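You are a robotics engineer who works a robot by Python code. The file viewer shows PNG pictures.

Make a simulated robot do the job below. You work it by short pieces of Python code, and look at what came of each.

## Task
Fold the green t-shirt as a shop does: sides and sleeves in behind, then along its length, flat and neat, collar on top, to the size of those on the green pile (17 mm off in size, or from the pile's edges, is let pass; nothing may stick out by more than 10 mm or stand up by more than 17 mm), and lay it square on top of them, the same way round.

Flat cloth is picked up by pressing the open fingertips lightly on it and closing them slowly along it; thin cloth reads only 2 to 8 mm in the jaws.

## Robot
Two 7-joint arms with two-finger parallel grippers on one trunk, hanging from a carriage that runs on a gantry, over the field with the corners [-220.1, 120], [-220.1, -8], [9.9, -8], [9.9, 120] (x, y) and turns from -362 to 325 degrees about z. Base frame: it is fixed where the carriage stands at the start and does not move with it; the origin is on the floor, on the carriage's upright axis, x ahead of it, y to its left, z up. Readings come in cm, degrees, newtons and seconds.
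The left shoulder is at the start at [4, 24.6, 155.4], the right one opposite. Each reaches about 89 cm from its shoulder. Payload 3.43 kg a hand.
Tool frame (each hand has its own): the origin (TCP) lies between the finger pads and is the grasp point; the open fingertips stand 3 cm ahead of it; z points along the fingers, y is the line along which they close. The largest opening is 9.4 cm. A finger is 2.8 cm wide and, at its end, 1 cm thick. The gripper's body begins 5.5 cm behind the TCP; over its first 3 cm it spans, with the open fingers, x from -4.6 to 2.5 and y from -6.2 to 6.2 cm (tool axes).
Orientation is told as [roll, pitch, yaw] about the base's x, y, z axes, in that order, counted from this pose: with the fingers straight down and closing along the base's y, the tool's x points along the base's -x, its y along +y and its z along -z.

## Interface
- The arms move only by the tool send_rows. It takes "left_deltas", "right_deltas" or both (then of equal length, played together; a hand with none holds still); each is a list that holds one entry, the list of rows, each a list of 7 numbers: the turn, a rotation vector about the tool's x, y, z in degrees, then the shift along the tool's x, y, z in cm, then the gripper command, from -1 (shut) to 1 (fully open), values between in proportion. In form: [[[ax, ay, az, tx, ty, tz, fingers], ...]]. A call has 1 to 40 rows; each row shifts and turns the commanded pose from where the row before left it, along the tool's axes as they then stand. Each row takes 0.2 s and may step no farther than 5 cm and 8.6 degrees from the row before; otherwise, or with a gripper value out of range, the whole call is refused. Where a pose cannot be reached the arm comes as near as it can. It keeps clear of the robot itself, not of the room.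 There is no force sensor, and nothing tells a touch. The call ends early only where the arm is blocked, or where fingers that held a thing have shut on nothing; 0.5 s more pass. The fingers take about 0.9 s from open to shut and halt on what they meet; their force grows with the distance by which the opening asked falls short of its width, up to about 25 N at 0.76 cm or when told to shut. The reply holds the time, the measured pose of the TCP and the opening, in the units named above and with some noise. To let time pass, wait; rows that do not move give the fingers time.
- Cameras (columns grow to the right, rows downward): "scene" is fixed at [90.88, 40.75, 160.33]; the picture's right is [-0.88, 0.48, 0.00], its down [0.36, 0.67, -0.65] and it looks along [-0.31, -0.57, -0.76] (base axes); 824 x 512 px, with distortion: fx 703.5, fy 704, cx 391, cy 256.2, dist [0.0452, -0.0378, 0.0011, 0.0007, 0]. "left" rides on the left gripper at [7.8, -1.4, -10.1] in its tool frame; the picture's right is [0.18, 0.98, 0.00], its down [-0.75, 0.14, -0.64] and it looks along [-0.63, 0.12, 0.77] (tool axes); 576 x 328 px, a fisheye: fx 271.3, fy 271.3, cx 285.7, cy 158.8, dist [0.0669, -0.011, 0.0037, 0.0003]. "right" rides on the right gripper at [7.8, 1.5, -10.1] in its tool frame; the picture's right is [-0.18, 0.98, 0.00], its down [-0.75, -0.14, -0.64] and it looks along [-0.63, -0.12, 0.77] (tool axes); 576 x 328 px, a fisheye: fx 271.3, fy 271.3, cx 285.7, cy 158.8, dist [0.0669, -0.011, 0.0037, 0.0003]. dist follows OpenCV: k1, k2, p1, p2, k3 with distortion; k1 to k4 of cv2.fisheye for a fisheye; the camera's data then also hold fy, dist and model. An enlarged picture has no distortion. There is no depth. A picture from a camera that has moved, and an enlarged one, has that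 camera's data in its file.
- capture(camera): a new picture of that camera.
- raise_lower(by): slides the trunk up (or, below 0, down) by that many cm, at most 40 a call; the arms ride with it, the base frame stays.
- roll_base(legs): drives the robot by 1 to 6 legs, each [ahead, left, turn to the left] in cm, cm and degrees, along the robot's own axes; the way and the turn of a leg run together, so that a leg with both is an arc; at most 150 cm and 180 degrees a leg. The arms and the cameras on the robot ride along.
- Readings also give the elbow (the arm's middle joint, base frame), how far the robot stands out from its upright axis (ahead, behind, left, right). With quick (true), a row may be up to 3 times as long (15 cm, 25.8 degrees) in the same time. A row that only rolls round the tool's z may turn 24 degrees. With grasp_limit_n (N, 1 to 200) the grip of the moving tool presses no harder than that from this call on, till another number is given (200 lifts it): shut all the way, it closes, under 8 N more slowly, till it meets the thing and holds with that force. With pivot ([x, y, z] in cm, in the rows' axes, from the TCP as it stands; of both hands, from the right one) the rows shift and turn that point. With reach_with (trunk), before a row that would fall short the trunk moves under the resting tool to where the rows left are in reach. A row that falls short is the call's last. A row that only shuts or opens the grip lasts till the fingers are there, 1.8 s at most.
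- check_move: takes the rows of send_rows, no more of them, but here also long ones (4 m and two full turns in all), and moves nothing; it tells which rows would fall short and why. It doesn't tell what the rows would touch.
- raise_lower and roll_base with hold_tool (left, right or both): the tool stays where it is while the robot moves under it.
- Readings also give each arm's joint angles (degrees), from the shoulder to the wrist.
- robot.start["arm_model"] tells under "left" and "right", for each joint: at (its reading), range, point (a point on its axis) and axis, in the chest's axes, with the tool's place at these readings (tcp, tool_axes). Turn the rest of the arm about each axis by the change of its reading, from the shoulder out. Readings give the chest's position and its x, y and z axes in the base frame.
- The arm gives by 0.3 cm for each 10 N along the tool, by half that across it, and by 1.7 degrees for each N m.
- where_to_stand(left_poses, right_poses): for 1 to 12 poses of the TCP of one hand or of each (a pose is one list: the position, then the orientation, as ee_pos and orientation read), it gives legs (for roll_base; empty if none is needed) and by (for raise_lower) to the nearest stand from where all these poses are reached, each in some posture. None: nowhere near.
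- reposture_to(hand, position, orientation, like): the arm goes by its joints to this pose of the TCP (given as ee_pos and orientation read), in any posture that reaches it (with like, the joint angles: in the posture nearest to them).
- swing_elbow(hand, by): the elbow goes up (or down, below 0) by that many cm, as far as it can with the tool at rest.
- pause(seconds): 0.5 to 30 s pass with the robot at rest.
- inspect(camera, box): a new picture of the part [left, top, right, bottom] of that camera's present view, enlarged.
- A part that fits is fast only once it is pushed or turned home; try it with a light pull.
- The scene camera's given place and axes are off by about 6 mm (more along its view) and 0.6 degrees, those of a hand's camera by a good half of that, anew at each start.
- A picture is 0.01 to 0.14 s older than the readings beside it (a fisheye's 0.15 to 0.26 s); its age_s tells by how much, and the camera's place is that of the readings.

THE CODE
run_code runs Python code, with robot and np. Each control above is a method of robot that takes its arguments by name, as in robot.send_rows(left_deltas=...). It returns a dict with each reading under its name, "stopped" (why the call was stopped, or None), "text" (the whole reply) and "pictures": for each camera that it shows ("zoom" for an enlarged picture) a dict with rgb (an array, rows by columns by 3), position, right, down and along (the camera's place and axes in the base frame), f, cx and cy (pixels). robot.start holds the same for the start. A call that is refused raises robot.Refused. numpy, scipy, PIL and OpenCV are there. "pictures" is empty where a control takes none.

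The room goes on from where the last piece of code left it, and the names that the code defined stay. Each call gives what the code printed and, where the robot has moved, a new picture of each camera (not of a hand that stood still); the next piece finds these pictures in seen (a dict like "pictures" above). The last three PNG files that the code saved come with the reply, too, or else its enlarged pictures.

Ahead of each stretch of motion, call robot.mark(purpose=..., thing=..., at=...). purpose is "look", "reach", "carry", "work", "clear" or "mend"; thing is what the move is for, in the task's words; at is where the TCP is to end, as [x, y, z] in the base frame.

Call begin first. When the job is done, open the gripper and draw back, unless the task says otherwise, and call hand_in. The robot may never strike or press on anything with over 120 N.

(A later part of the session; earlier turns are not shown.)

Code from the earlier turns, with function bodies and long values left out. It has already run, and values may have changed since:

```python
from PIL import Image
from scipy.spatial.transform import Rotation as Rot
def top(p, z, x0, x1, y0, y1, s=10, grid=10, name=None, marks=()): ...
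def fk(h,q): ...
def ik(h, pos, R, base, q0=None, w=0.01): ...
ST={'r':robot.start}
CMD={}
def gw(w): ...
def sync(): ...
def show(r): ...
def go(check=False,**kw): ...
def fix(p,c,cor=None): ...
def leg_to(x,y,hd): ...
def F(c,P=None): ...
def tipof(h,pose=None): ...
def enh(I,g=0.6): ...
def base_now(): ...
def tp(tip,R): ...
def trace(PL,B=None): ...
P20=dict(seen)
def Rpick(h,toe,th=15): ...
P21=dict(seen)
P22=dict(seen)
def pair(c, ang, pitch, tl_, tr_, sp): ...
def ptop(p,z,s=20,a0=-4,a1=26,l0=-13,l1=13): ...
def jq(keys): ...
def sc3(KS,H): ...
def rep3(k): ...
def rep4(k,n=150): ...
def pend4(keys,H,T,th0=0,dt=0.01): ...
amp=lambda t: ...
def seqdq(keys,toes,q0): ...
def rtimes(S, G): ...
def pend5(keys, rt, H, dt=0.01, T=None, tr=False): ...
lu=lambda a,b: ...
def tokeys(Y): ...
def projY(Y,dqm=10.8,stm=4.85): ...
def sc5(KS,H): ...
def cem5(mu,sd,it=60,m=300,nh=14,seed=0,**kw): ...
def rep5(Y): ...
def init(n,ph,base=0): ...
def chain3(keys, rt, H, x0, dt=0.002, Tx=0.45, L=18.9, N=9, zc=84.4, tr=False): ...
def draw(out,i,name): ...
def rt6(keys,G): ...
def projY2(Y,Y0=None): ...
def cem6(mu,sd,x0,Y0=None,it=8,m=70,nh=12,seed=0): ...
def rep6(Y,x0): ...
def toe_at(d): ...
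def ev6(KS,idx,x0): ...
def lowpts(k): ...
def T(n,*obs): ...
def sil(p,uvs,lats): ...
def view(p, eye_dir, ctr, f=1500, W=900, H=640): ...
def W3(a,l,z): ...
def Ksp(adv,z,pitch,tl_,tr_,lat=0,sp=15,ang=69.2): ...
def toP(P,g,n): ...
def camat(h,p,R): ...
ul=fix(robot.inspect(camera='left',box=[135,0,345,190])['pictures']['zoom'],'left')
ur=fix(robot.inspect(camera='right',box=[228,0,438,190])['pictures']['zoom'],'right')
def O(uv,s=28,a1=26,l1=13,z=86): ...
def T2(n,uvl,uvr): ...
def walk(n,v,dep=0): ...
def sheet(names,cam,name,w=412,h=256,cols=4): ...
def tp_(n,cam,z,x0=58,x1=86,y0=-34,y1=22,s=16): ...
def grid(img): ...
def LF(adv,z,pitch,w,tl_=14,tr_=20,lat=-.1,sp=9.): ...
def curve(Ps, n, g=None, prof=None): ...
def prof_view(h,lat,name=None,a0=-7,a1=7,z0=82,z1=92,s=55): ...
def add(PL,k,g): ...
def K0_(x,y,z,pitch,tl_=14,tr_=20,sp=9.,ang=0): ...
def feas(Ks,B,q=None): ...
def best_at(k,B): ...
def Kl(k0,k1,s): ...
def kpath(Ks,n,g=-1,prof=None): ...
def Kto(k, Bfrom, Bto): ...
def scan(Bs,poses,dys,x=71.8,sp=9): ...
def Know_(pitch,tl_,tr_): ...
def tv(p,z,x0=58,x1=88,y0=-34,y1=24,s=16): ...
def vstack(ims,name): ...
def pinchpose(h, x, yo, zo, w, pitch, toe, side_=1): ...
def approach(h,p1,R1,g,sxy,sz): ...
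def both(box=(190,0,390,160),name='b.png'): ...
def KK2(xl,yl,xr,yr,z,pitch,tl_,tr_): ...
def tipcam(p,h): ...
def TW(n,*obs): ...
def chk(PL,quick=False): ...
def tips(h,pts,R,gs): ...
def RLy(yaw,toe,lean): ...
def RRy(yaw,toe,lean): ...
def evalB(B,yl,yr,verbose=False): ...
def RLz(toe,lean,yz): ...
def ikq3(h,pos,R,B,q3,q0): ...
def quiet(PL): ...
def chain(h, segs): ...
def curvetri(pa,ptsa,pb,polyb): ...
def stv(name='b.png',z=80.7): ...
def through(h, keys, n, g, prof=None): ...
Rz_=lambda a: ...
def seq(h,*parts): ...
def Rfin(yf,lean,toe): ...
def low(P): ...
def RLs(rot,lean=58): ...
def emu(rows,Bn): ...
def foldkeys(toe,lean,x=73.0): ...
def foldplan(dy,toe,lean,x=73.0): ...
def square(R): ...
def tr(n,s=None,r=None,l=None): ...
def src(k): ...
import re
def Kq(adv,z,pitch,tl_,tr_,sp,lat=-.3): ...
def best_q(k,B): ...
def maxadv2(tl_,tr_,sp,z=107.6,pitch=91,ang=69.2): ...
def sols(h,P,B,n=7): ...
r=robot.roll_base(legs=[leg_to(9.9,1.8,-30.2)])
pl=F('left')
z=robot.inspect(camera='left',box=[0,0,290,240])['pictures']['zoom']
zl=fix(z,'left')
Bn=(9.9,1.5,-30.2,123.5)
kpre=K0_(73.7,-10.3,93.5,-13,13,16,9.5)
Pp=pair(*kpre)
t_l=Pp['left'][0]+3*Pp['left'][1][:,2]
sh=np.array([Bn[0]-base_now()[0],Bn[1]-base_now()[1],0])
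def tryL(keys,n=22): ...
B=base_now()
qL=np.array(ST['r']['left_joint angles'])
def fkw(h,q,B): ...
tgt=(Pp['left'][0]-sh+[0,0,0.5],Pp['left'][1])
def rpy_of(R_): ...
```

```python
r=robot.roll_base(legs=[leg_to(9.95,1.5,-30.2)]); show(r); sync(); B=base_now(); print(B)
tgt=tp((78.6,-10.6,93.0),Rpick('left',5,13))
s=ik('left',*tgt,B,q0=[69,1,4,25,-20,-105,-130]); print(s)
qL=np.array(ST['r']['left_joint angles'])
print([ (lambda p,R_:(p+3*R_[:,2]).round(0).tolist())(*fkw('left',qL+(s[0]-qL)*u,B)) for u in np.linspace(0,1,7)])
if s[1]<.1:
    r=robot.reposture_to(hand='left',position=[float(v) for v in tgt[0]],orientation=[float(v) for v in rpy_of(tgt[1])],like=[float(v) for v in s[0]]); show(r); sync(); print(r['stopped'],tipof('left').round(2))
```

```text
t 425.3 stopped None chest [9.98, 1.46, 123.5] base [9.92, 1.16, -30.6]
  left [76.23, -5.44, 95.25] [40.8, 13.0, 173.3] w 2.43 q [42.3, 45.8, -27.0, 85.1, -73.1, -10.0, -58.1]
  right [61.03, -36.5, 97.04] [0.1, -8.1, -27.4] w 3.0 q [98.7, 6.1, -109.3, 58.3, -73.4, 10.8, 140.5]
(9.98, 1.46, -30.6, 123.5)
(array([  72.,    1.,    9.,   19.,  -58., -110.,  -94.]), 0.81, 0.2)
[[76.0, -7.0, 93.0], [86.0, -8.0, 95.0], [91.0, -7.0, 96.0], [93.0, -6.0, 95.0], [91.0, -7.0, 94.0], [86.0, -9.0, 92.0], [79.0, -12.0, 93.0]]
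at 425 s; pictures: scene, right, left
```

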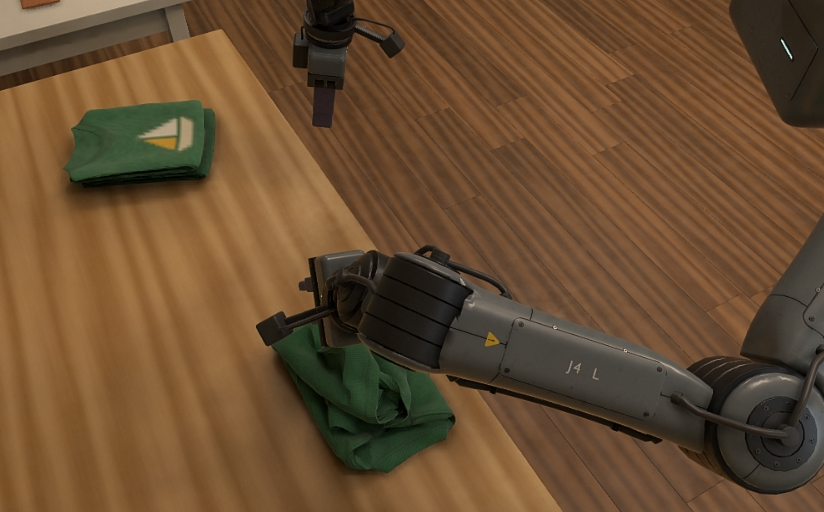

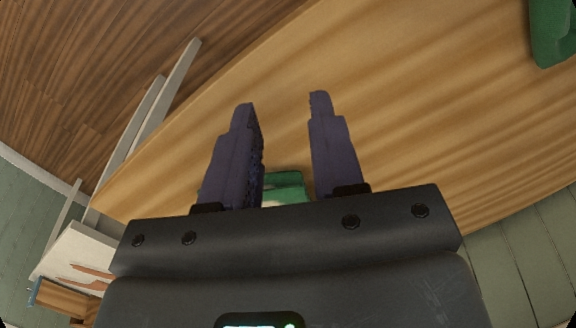

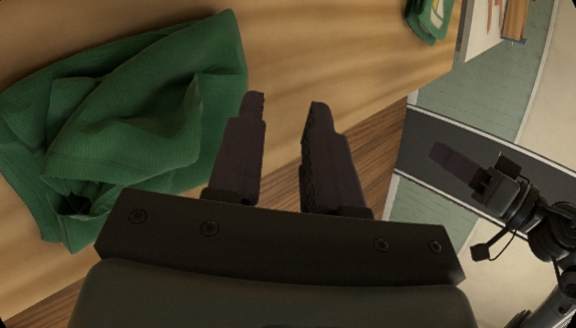

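```python
def feas(tip,toe,th,cz):
    s=ik('left',*tp(tip,Rpick('left',toe,th)),(B[0],B[1],B[2],cz),q0=[69,1,4,25,-20,-105,-130]); return s
for z_,cz in ((92,123.5),(90,123.5),(86,119),(81,119),(81,116),(81,113)):
    for toe,th in ((13,13),(13,6),(10,10),(15,8)):
        s=feas((78.5,-9.8,z_),toe,th,cz); print(z_,cz,toe,th,s[0].astype(int).tolist(),s[1:], 'OK' if s[1]<.05 else '')
```

```text
92 123.5 13 13 [71, 2, 6, 19, -32, -110, -118] (0.87, 0.2) 
92 123.5 13 6 [71, 3, 17, 19, -50, -110, -105] (0.82, 0.2) 
92 123.5 10 10 [71, 3, 13, 19, -52, -110, -102] (0.81, 0.2) 
92 123.5 15 8 [71, 3, 13, 19, -37, -110, -116] (0.86, 0.2) 
90 123.5 13 13 [69, 2, 8, 19, -38, -110, -113] (0.0, 0.0) OK
90 123.5 13 6 [69, 3, 18, 19, -53, -110, -103] (0.0, 0.0) OK
90 123.5 10 10 [69, 3, 13, 19, -55, -110, -99] (0.0, 0.0) OK
90 123.5 15 8 [69, 3, 14, 19, -42, -110, -112] (0.0, 0.0) OK
86 119 13 13 [70, 2, 8, 19, -38, -110, -113] (0.16, 0.0) 
86 119 13 6 [70, 3, 18, 19, -54, -110, -102] (0.11, 0.0) 
86 119 10 10 [70, 3, 13, 19, -56, -110, -98] (0.1, 0.0) 
86 119 15 8 [70, 3, 14, 19, -42, -110, -112] (0.15, 0.0) 
81 119 13 13 [65, 1, 1, 21, -19, -105, -130] (0.0, 0.0) OK
81 119 13 6 [58, 1, 9, 34, -24, -108, -130] (0.0, 0.0) OK
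81 119 10 10 [57, 1, 4, 36, -24, -108, -127] (0.0, 0.0) OK
81 119 15 8 [63, 2, 7, 25, -22, -106, -130] (0.0, 0.0) OK
81 116 13 13 [65, 1, 5, 25, -28, -110, -122] (0.0, 0.0) OK
81 116 13 6 [65, 2, 17, 25, -47, -110, -109] (0.0, 0.0) OK
81 116 10 10 [65, 2, 12, 25, -49, -110, -105] (0.0, 0.0) OK
81 116 15 8 [65, 2, 12, 25, -34, -110, -120] (0.0, 0.0) OK
81 113 13 13 [71, 2, 7, 19, -34, -110, -116] (0.64, 0.2) 
81 113 13 6 [70, 3, 17, 19, -51, -110, -104] (0.59, 0.1) 
81 113 10 10 [71, 3, 13, 19, -53, -110, -100] (0.58, 0.1) 
81 113 15 8 [71, 3, 13, 19, -39, -110, -114] (0.63, 0.2)
at 425 s; pictures: none, as the robot has not moved
```

```python
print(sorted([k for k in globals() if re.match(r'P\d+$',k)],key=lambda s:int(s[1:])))
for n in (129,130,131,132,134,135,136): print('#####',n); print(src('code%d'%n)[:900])
vstack([enh(top(fix(P20['left'],'left'),81.5,60,86,-8,22,26,2),.5)],'a.png')
vstack([enh(top(fix(P21['scene'],'scene'),81,60,86,-8,24,26,2),.5)],'b.png')
enh(Image.fromarray(P22['scene']['rgb'][190:430,230:470]).resize((960,960),Image.BICUBIC),.5).save('c.png')
```

```text
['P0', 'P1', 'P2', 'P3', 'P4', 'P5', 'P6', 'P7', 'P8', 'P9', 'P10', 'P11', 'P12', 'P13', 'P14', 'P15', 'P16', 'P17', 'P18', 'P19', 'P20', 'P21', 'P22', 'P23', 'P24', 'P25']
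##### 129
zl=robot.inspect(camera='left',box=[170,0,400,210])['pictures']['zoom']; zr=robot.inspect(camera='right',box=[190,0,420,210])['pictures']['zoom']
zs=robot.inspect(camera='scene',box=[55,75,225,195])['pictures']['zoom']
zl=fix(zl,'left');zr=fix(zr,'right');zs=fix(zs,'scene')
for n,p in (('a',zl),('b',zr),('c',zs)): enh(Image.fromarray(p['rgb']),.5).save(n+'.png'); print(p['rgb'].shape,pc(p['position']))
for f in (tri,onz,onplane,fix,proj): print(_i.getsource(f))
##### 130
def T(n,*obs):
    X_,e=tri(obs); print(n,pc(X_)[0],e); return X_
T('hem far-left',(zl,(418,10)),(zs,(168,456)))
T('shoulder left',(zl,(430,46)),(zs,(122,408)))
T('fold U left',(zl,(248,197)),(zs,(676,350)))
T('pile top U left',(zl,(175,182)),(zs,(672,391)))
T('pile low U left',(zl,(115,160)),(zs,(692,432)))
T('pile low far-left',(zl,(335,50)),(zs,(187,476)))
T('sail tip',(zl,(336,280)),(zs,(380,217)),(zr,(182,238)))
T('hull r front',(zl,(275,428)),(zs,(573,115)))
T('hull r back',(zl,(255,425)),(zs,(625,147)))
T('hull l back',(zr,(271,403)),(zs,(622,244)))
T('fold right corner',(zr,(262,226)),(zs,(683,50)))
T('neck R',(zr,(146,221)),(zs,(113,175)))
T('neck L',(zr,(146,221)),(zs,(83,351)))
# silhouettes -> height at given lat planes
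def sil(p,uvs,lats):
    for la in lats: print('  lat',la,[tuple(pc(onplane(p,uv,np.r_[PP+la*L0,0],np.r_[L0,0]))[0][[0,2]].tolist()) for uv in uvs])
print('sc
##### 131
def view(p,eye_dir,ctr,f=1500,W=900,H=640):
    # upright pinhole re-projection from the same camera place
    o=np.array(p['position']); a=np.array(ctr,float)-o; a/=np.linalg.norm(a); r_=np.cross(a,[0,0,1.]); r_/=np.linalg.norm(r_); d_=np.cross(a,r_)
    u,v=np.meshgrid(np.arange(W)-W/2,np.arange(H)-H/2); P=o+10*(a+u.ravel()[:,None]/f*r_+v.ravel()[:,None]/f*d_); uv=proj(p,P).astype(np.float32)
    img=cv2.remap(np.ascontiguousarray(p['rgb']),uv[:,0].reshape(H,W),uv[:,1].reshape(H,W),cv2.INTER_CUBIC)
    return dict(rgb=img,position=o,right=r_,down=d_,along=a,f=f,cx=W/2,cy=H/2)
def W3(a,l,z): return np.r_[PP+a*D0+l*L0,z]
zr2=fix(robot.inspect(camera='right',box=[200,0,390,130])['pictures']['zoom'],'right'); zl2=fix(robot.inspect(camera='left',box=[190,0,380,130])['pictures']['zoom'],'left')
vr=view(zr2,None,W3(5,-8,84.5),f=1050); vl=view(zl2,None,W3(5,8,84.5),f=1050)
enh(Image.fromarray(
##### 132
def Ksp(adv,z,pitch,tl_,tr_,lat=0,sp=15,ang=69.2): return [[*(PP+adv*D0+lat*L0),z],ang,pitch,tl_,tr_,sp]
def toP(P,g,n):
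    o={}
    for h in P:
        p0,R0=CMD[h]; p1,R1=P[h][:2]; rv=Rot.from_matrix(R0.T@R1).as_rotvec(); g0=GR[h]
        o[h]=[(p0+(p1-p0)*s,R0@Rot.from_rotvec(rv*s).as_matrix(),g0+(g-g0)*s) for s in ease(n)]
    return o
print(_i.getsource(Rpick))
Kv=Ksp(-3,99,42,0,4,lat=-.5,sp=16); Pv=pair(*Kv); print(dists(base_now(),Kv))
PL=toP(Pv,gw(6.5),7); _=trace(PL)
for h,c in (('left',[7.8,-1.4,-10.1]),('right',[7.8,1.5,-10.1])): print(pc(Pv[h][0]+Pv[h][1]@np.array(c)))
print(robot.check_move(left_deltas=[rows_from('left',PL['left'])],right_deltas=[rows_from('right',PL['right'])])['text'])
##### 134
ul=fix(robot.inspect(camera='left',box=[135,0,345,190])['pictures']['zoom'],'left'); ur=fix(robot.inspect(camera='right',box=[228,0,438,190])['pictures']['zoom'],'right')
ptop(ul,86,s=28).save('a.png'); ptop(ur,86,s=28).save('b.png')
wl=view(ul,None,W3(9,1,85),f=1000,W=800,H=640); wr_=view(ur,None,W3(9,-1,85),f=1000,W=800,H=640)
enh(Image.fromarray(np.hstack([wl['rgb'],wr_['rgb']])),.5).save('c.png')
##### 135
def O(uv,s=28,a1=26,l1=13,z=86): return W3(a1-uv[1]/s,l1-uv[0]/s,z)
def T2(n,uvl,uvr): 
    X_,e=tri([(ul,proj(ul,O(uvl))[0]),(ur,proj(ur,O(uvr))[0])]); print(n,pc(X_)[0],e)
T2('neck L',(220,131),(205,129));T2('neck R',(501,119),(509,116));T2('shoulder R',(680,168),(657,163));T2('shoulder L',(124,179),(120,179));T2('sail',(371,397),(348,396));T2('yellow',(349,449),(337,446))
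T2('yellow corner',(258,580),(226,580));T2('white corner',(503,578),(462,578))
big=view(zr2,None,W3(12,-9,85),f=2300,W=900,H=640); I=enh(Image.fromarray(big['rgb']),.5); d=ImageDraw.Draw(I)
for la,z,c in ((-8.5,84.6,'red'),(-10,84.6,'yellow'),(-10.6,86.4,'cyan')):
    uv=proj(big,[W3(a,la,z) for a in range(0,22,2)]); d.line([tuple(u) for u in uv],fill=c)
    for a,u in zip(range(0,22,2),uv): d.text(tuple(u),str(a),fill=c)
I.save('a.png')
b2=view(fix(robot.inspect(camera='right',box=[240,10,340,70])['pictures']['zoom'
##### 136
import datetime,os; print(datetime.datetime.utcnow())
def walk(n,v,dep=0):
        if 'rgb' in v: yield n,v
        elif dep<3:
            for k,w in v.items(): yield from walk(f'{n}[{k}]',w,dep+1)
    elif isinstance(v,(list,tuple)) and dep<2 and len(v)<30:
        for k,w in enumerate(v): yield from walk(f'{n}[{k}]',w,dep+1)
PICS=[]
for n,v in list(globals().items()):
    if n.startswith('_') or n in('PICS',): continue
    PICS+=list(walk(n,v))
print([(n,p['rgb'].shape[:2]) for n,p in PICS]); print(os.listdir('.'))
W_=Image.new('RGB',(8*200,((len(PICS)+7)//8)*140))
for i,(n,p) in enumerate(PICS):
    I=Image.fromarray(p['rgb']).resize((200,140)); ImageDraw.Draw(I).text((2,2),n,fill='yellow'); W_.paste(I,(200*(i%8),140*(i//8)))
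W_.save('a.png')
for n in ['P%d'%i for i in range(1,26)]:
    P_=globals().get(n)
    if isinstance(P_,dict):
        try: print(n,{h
at 425 s; pictures: a.png, b.png, c.png
```

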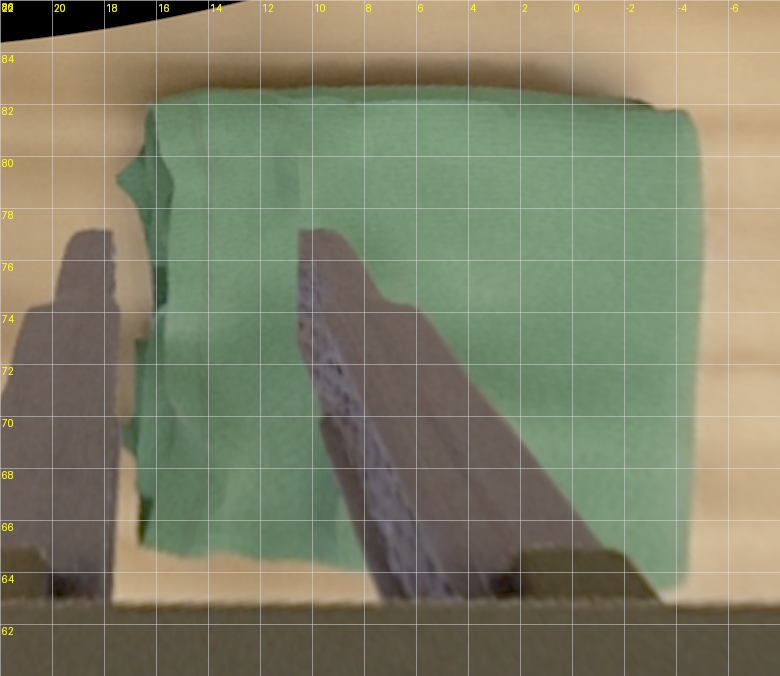

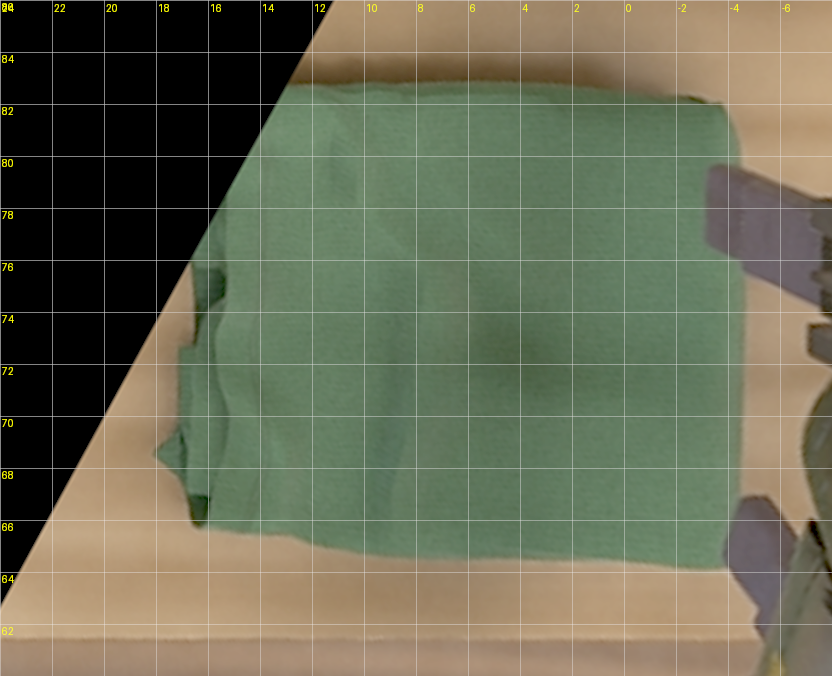

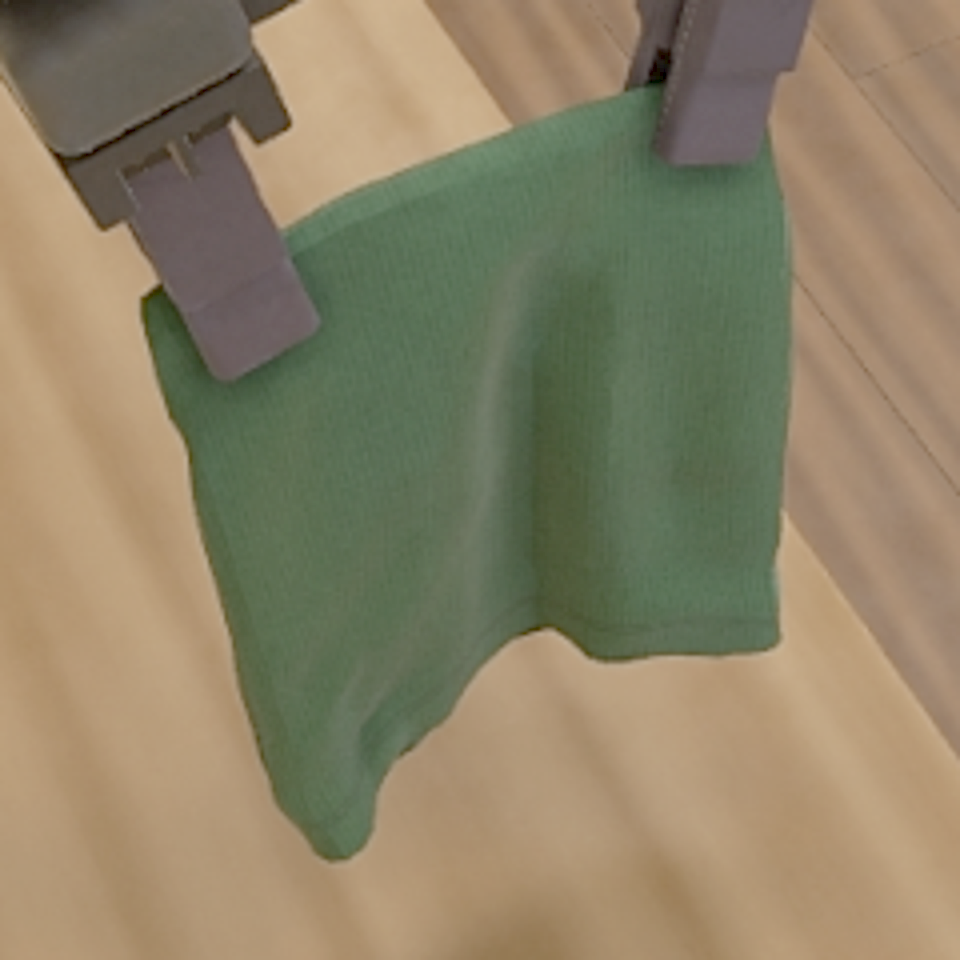

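```python
try:
    T2('neck L',(220,131),(205,129));T2('neck R',(501,119),(509,116));T2('shoulder R',(680,168),(657,163));T2('shoulder L',(124,179),(120,179))
except Exception as e: print('ERR',e)
I1,I2=ptop(ul,85.8,s=24),ptop(ur,85.8,s=24); W_=Image.new('RGB',(I1.size[0]*2,I1.size[1])); W_.paste(I1,(0,0)); W_.paste(I2,(I1.size[0],0)); W_.save('a.png')
```

```text
neck L [20.8  5.3 86.4] [0.02, 0.02]
neck R [22.1 -5.1 85.8] [0.03, 0.03]
shoulder R [ 19.2 -10.6  86.6] [0.05, 0.05]
shoulder L [19.5  8.6 86.1] [0.0, 0.0]
at 425 s; pictures: a.png
```

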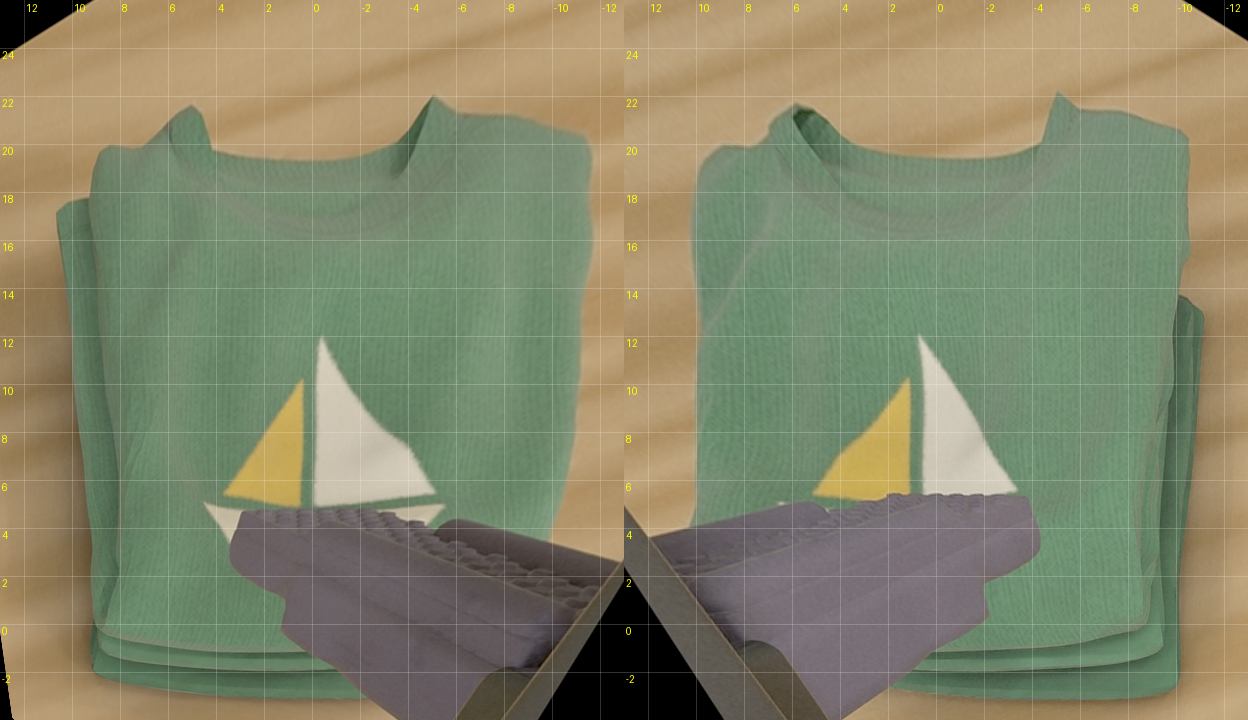

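```python
tgt=tp((78.4,-10.6,89.3),Rpick('left',13,13))
s=ik('left',*tgt,B,q0=[69,1,4,25,-20,-105,-130]); print(s)
qL=np.array(ST['r']['left_joint angles'])
print([ (lambda p,R_:(p+3*R_[:,2]).round(0).tolist())(*fkw('left',qL+(s[0]-qL)*u,B)) for u in np.linspace(0,1,7)])
if s[1]<.1:
    robot.mark(purpose='reach',thing='green t-shirt (its fold)',at=[79.1,-10.2,83.8])
    try:
        r=robot.reposture_to(hand='left',position=[float(v) for v in tgt[0]],orientation=[float(v) for v in rpy_of(tgt[1])],like=[float(v) for v in s[0]]); show(r); sync(); print(r['stopped'],tipof('left').round(2))
    except robot.Refused as e: print('refused',e)
```

```text
(array([  67.,    0.,    5.,   24.,  -27., -110., -123.]), 0.0, 0.0)
[[76.0, -7.0, 93.0], [87.0, -9.0, 96.0], [93.0, -8.0, 97.0], [96.0, -7.0, 95.0], [94.0, -7.0, 93.0], [88.0, -8.0, 90.0], [78.0, -11.0, 90.0]]
t 428.9 stopped None chest [9.89, 1.48, 123.42] base [9.93, 1.16, -30.6]
  left [79.03, -11.26, 92.13] [-13.4, -12.6, -176.7] w 2.43 q [67.8, 0.7, 4.8, 21.5, -28.4, -109.2, -120.9]
  right [60.91, -36.46, 96.98] [0.0, -8.0, -27.4] w 3.0 q [98.7, 6.1, -109.3, 58.3, -73.5, 10.9, 140.5]
None [ 78.35 -10.6   89.28]
at 429 s; pictures: scene, left
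```

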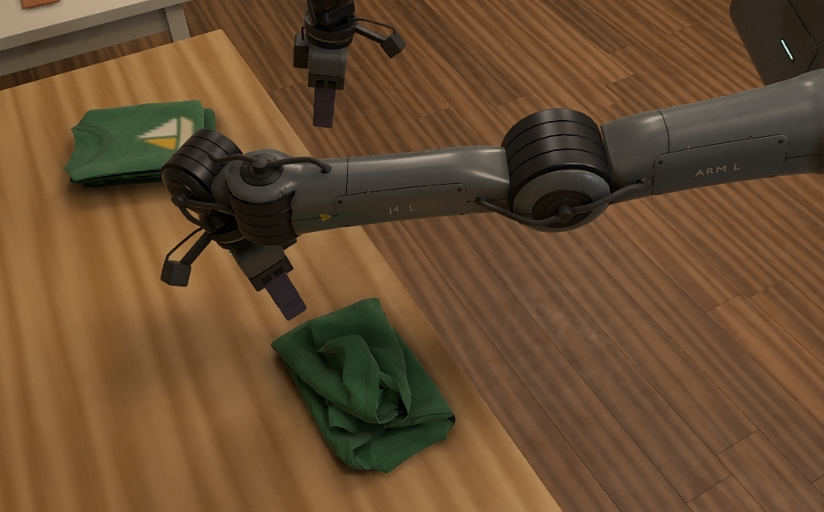

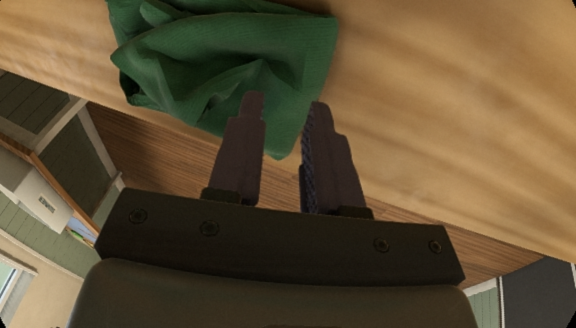

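```python
kpre=K0_(73.7,-10.6,89.3,-13,13,16,9.5); Pp=pair(*kpre)
PL={'right':through('right',[((65,-21,92),Rz_(-10)@Rpick('right',16,10)),(Pp['right'][0]+3*Pp['right'][1][:,2],Pp['right'][1])],13,gw(4.4))}
PL['left']=[(Pp['left'][0],Pp['left'][1],gw(4.4))]*13
q=trace(PL)
if chk(PL):
    go(**PL)
    zr,zl=both((150,0,420,200),'a.png')
    vstack([tv(F('left'),82,62,86,-18,4,28),tv(F('right'),82,62,86,-18,4,28)],'b.png')
```

```text
[(18.2, 0), (17.4, 0), (16.0, 0), (14.7, 0), (13.2, 0), (12.3, 0), (11.0, 0), (9.6, 0), (8.2, 0), (6.5, 0), (5.2, 0), (3.9, 0), (4.1, 0)]
{'left': array([  68.,    1.,    4.,   21.,  -28., -109., -122.]), 'right': array([  91.,  -16., -109.,   47.,  -55.,   14.,  131.])}
every row is in reach {'right': (2.6, 3.5), 'left': (0.1, 0.2)}
t 432.0 stopped None chest [9.91, 1.47, 123.6] base [9.93, 1.16, -30.6]
  left [79.14, -11.22, 92.18] [-13.4, -12.6, -177.2] w 4.41 q [68.1, 0.8, 4.3, 20.7, -28.2, -108.6, -121.6]
  right [68.13, -11.28, 92.16] [13.3, -15.7, -3.9] w 4.41 q [89.9, -15.9, -107.1, 47.1, -56.3, 12.0, 130.2]
  err left [0.02 0.04 0.03]
  err right [ 0.01 -0.03  0.05]
at 432 s; pictures: scene, right, left, a.png, b.png
```

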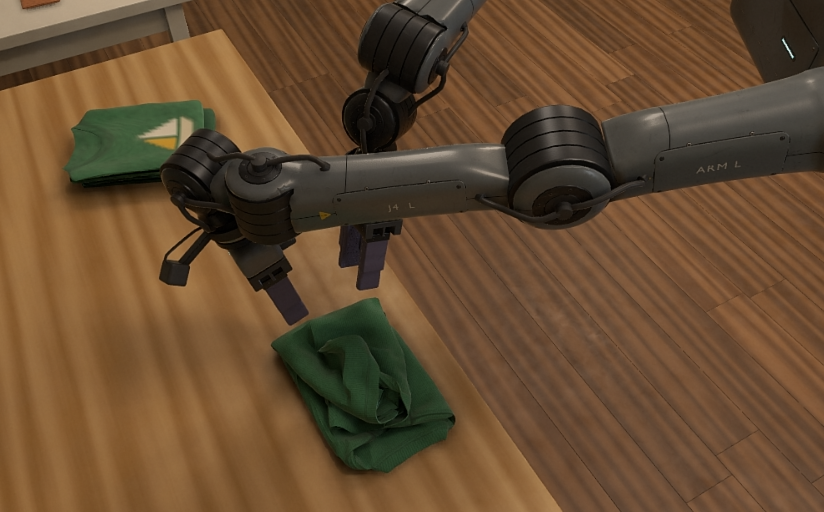

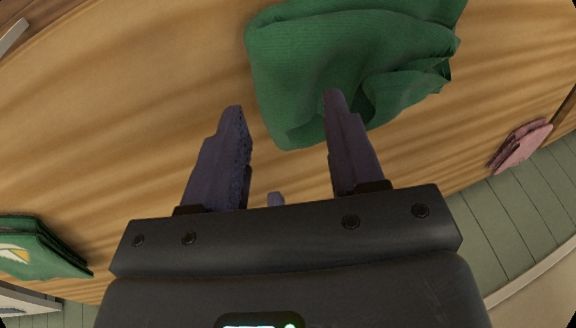

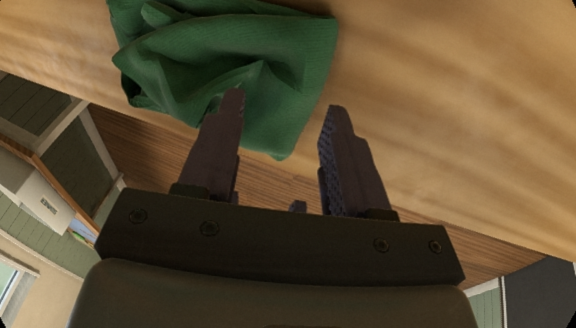

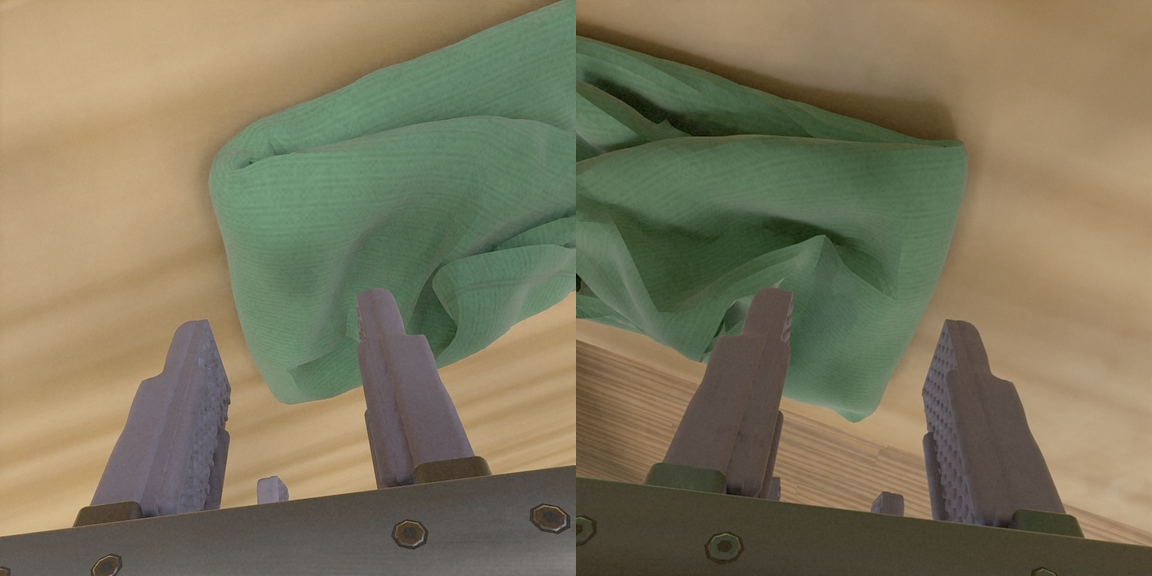

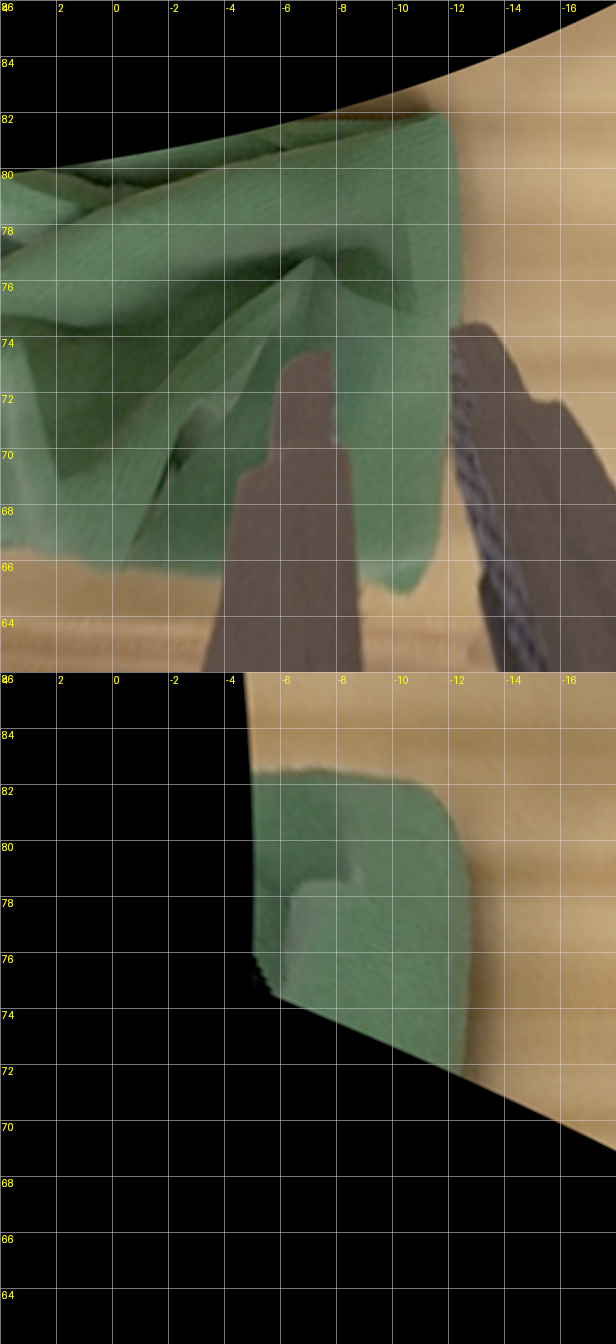

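```python
z=robot.inspect(camera='right',box=[300,0,470,150])['pictures']['zoom']; zr2=fix(z,'right'); enh(Image.fromarray(zr2['rgb']),.5).resize((1152,1152),Image.BICUBIC).save('a.png')
z=robot.inspect(camera='left',box=[105,0,300,150])['pictures']['zoom']; zl=fix(z,'left'); enh(Image.fromarray(zl['rgb']),.45).resize((1152,1152),Image.BICUBIC).save('b.png')
z=robot.inspect(camera='scene',box=[290,315,430,435])['pictures']['zoom']; zs3=fix(z,'scene'); enh(Image.fromarray(zs3['rgb']),.45).resize((1236,767),Image.BICUBIC).save('c.png')
```

```text
at 432 s; pictures: a.png, b.png, c.png
```

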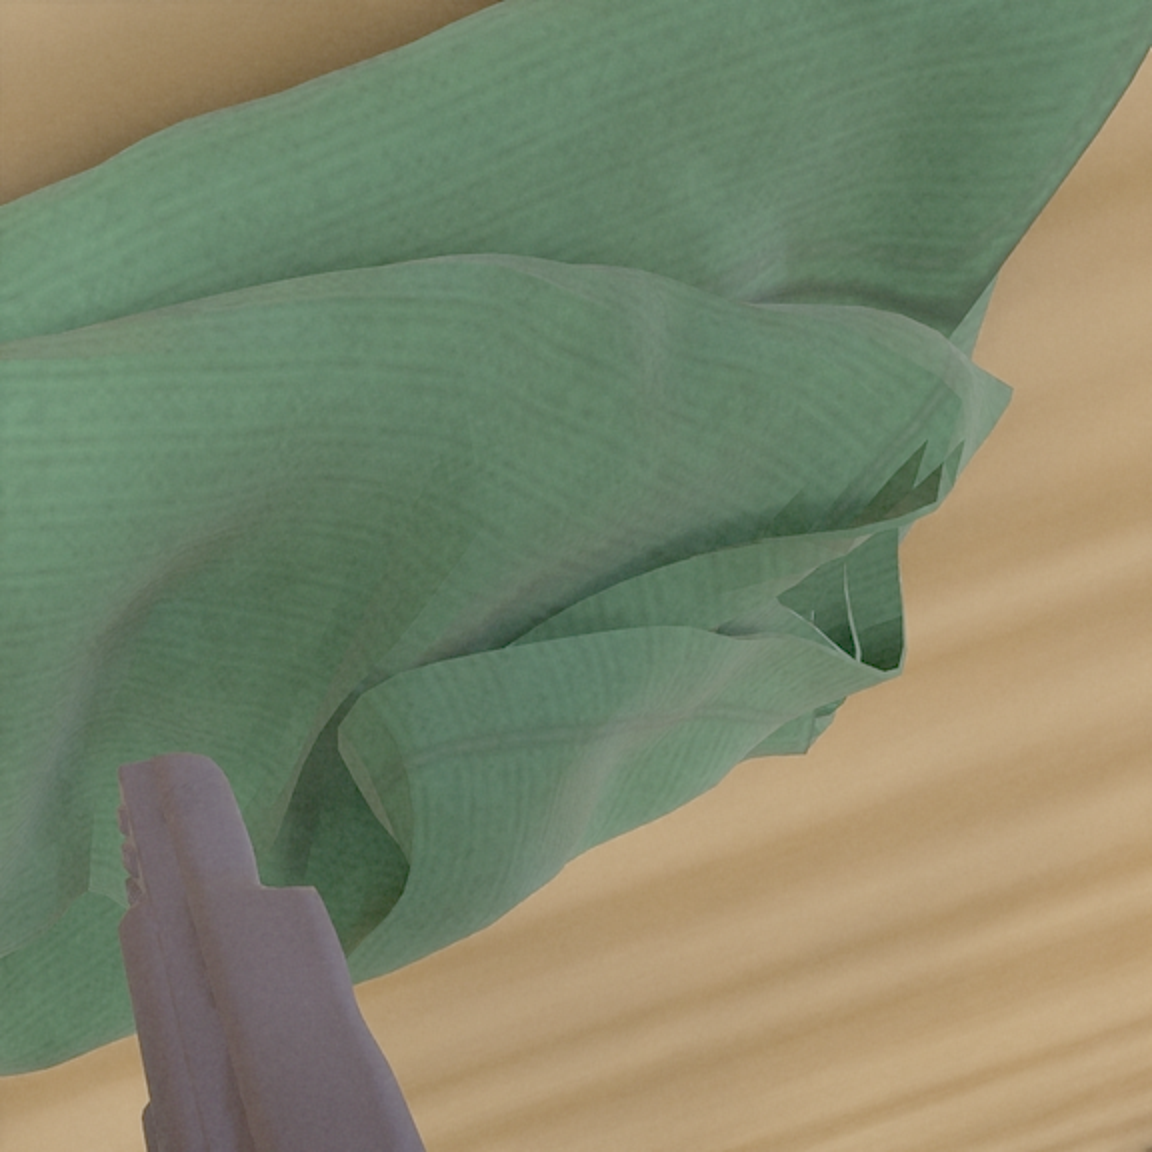

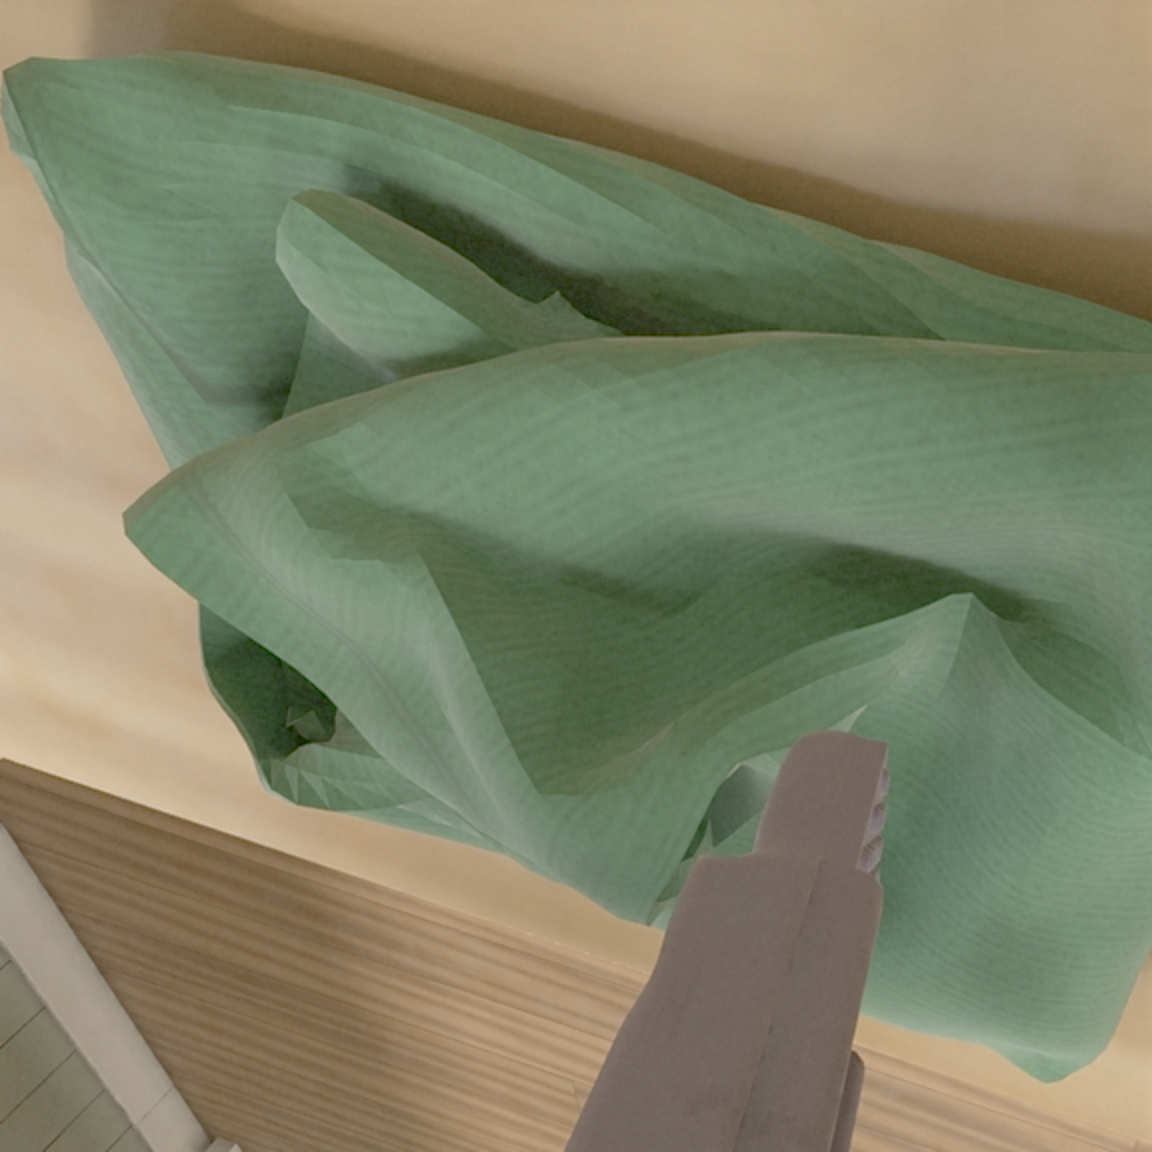

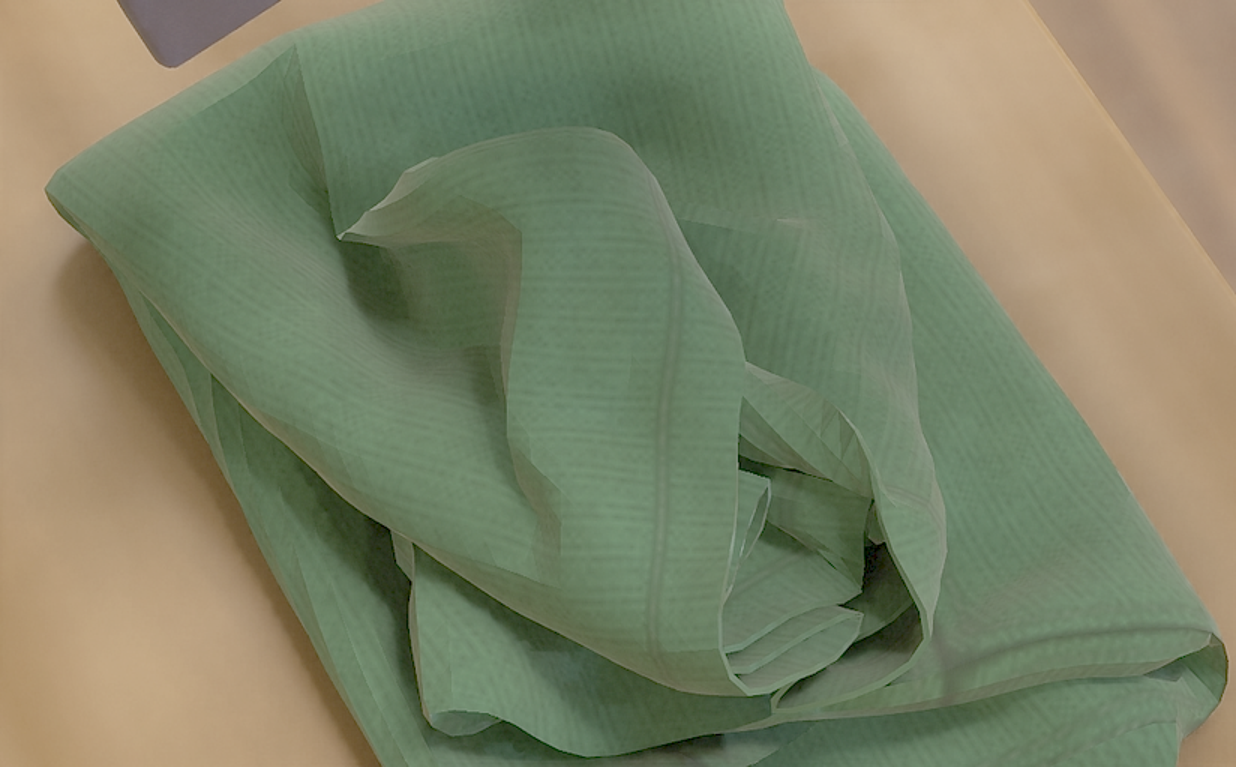

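```python
import inspect as _i
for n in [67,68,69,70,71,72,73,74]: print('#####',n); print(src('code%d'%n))
pl=fix(robot.capture(camera='left')['pictures']['left'],'left'); pr_=fix(robot.capture(camera='right')['pictures']['right'],'right')
enh(Image.fromarray(np.hstack([pr_['rgb'],pl['rgb']])).resize((1728,492)),.6).save('a.png')
enh(Image.fromarray(zs3['rgb']).resize((1236,766)),.5).save('b.png')
```

```text
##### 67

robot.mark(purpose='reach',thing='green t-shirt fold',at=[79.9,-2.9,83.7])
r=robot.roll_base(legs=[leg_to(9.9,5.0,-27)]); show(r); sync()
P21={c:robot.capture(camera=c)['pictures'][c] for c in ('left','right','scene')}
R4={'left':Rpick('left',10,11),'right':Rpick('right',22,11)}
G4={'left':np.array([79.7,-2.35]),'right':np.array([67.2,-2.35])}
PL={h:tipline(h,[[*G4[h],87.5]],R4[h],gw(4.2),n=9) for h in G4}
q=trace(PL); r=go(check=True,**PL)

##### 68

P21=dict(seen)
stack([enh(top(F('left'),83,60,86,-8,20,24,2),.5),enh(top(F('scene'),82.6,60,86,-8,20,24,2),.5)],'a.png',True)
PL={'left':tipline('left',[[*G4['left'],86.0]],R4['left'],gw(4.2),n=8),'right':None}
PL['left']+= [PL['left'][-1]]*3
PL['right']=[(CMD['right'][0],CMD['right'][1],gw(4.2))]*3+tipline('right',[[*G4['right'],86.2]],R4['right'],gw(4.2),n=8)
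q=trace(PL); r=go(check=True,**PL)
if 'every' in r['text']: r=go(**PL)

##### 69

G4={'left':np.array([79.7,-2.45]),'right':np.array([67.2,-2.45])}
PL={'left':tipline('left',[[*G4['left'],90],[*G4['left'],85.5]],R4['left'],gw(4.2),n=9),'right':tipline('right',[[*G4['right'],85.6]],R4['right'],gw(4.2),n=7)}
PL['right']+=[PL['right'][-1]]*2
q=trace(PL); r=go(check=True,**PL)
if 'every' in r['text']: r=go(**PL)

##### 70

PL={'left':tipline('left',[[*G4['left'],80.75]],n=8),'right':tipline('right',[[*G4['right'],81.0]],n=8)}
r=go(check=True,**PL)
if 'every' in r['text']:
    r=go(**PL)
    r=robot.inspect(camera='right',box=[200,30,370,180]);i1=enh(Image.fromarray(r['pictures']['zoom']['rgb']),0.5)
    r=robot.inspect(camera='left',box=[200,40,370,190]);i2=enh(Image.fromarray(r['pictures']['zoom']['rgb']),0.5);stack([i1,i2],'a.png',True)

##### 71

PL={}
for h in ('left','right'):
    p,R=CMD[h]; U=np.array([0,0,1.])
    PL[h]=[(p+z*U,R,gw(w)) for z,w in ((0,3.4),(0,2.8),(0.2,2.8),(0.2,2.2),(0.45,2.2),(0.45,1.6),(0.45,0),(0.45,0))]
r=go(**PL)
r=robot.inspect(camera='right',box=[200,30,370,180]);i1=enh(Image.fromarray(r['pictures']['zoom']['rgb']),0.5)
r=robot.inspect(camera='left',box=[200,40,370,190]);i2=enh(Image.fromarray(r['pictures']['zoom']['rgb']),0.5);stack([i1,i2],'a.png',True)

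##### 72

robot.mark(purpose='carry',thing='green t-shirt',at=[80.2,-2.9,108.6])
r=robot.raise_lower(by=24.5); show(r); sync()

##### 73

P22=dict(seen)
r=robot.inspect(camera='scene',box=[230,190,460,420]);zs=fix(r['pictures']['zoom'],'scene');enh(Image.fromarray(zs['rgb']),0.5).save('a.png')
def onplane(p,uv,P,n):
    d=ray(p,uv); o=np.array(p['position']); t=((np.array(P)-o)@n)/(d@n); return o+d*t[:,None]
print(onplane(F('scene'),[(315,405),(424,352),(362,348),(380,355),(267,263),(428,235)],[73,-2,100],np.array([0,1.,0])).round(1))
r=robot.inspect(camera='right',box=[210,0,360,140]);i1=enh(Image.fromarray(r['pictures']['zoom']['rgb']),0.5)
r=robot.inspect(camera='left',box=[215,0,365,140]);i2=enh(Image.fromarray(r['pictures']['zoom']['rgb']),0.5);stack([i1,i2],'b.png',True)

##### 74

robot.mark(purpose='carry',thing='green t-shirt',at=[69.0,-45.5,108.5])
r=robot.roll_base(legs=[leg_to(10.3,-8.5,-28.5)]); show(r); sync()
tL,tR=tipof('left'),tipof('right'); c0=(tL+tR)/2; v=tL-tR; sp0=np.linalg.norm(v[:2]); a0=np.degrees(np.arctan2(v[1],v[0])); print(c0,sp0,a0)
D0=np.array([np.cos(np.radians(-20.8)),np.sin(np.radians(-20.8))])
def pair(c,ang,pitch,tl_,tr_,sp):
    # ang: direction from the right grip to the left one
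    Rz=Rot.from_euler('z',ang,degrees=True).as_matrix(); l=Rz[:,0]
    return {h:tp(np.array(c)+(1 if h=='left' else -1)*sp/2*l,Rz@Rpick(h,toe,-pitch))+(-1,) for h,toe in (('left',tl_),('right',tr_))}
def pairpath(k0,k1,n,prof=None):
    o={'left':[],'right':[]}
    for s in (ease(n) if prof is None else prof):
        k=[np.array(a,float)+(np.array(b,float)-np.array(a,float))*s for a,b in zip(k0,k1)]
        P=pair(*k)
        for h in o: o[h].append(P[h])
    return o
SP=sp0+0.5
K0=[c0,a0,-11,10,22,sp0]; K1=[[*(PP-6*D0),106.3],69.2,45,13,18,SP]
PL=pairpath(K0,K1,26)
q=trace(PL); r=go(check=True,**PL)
at 432 s; pictures: a.png, b.png
```

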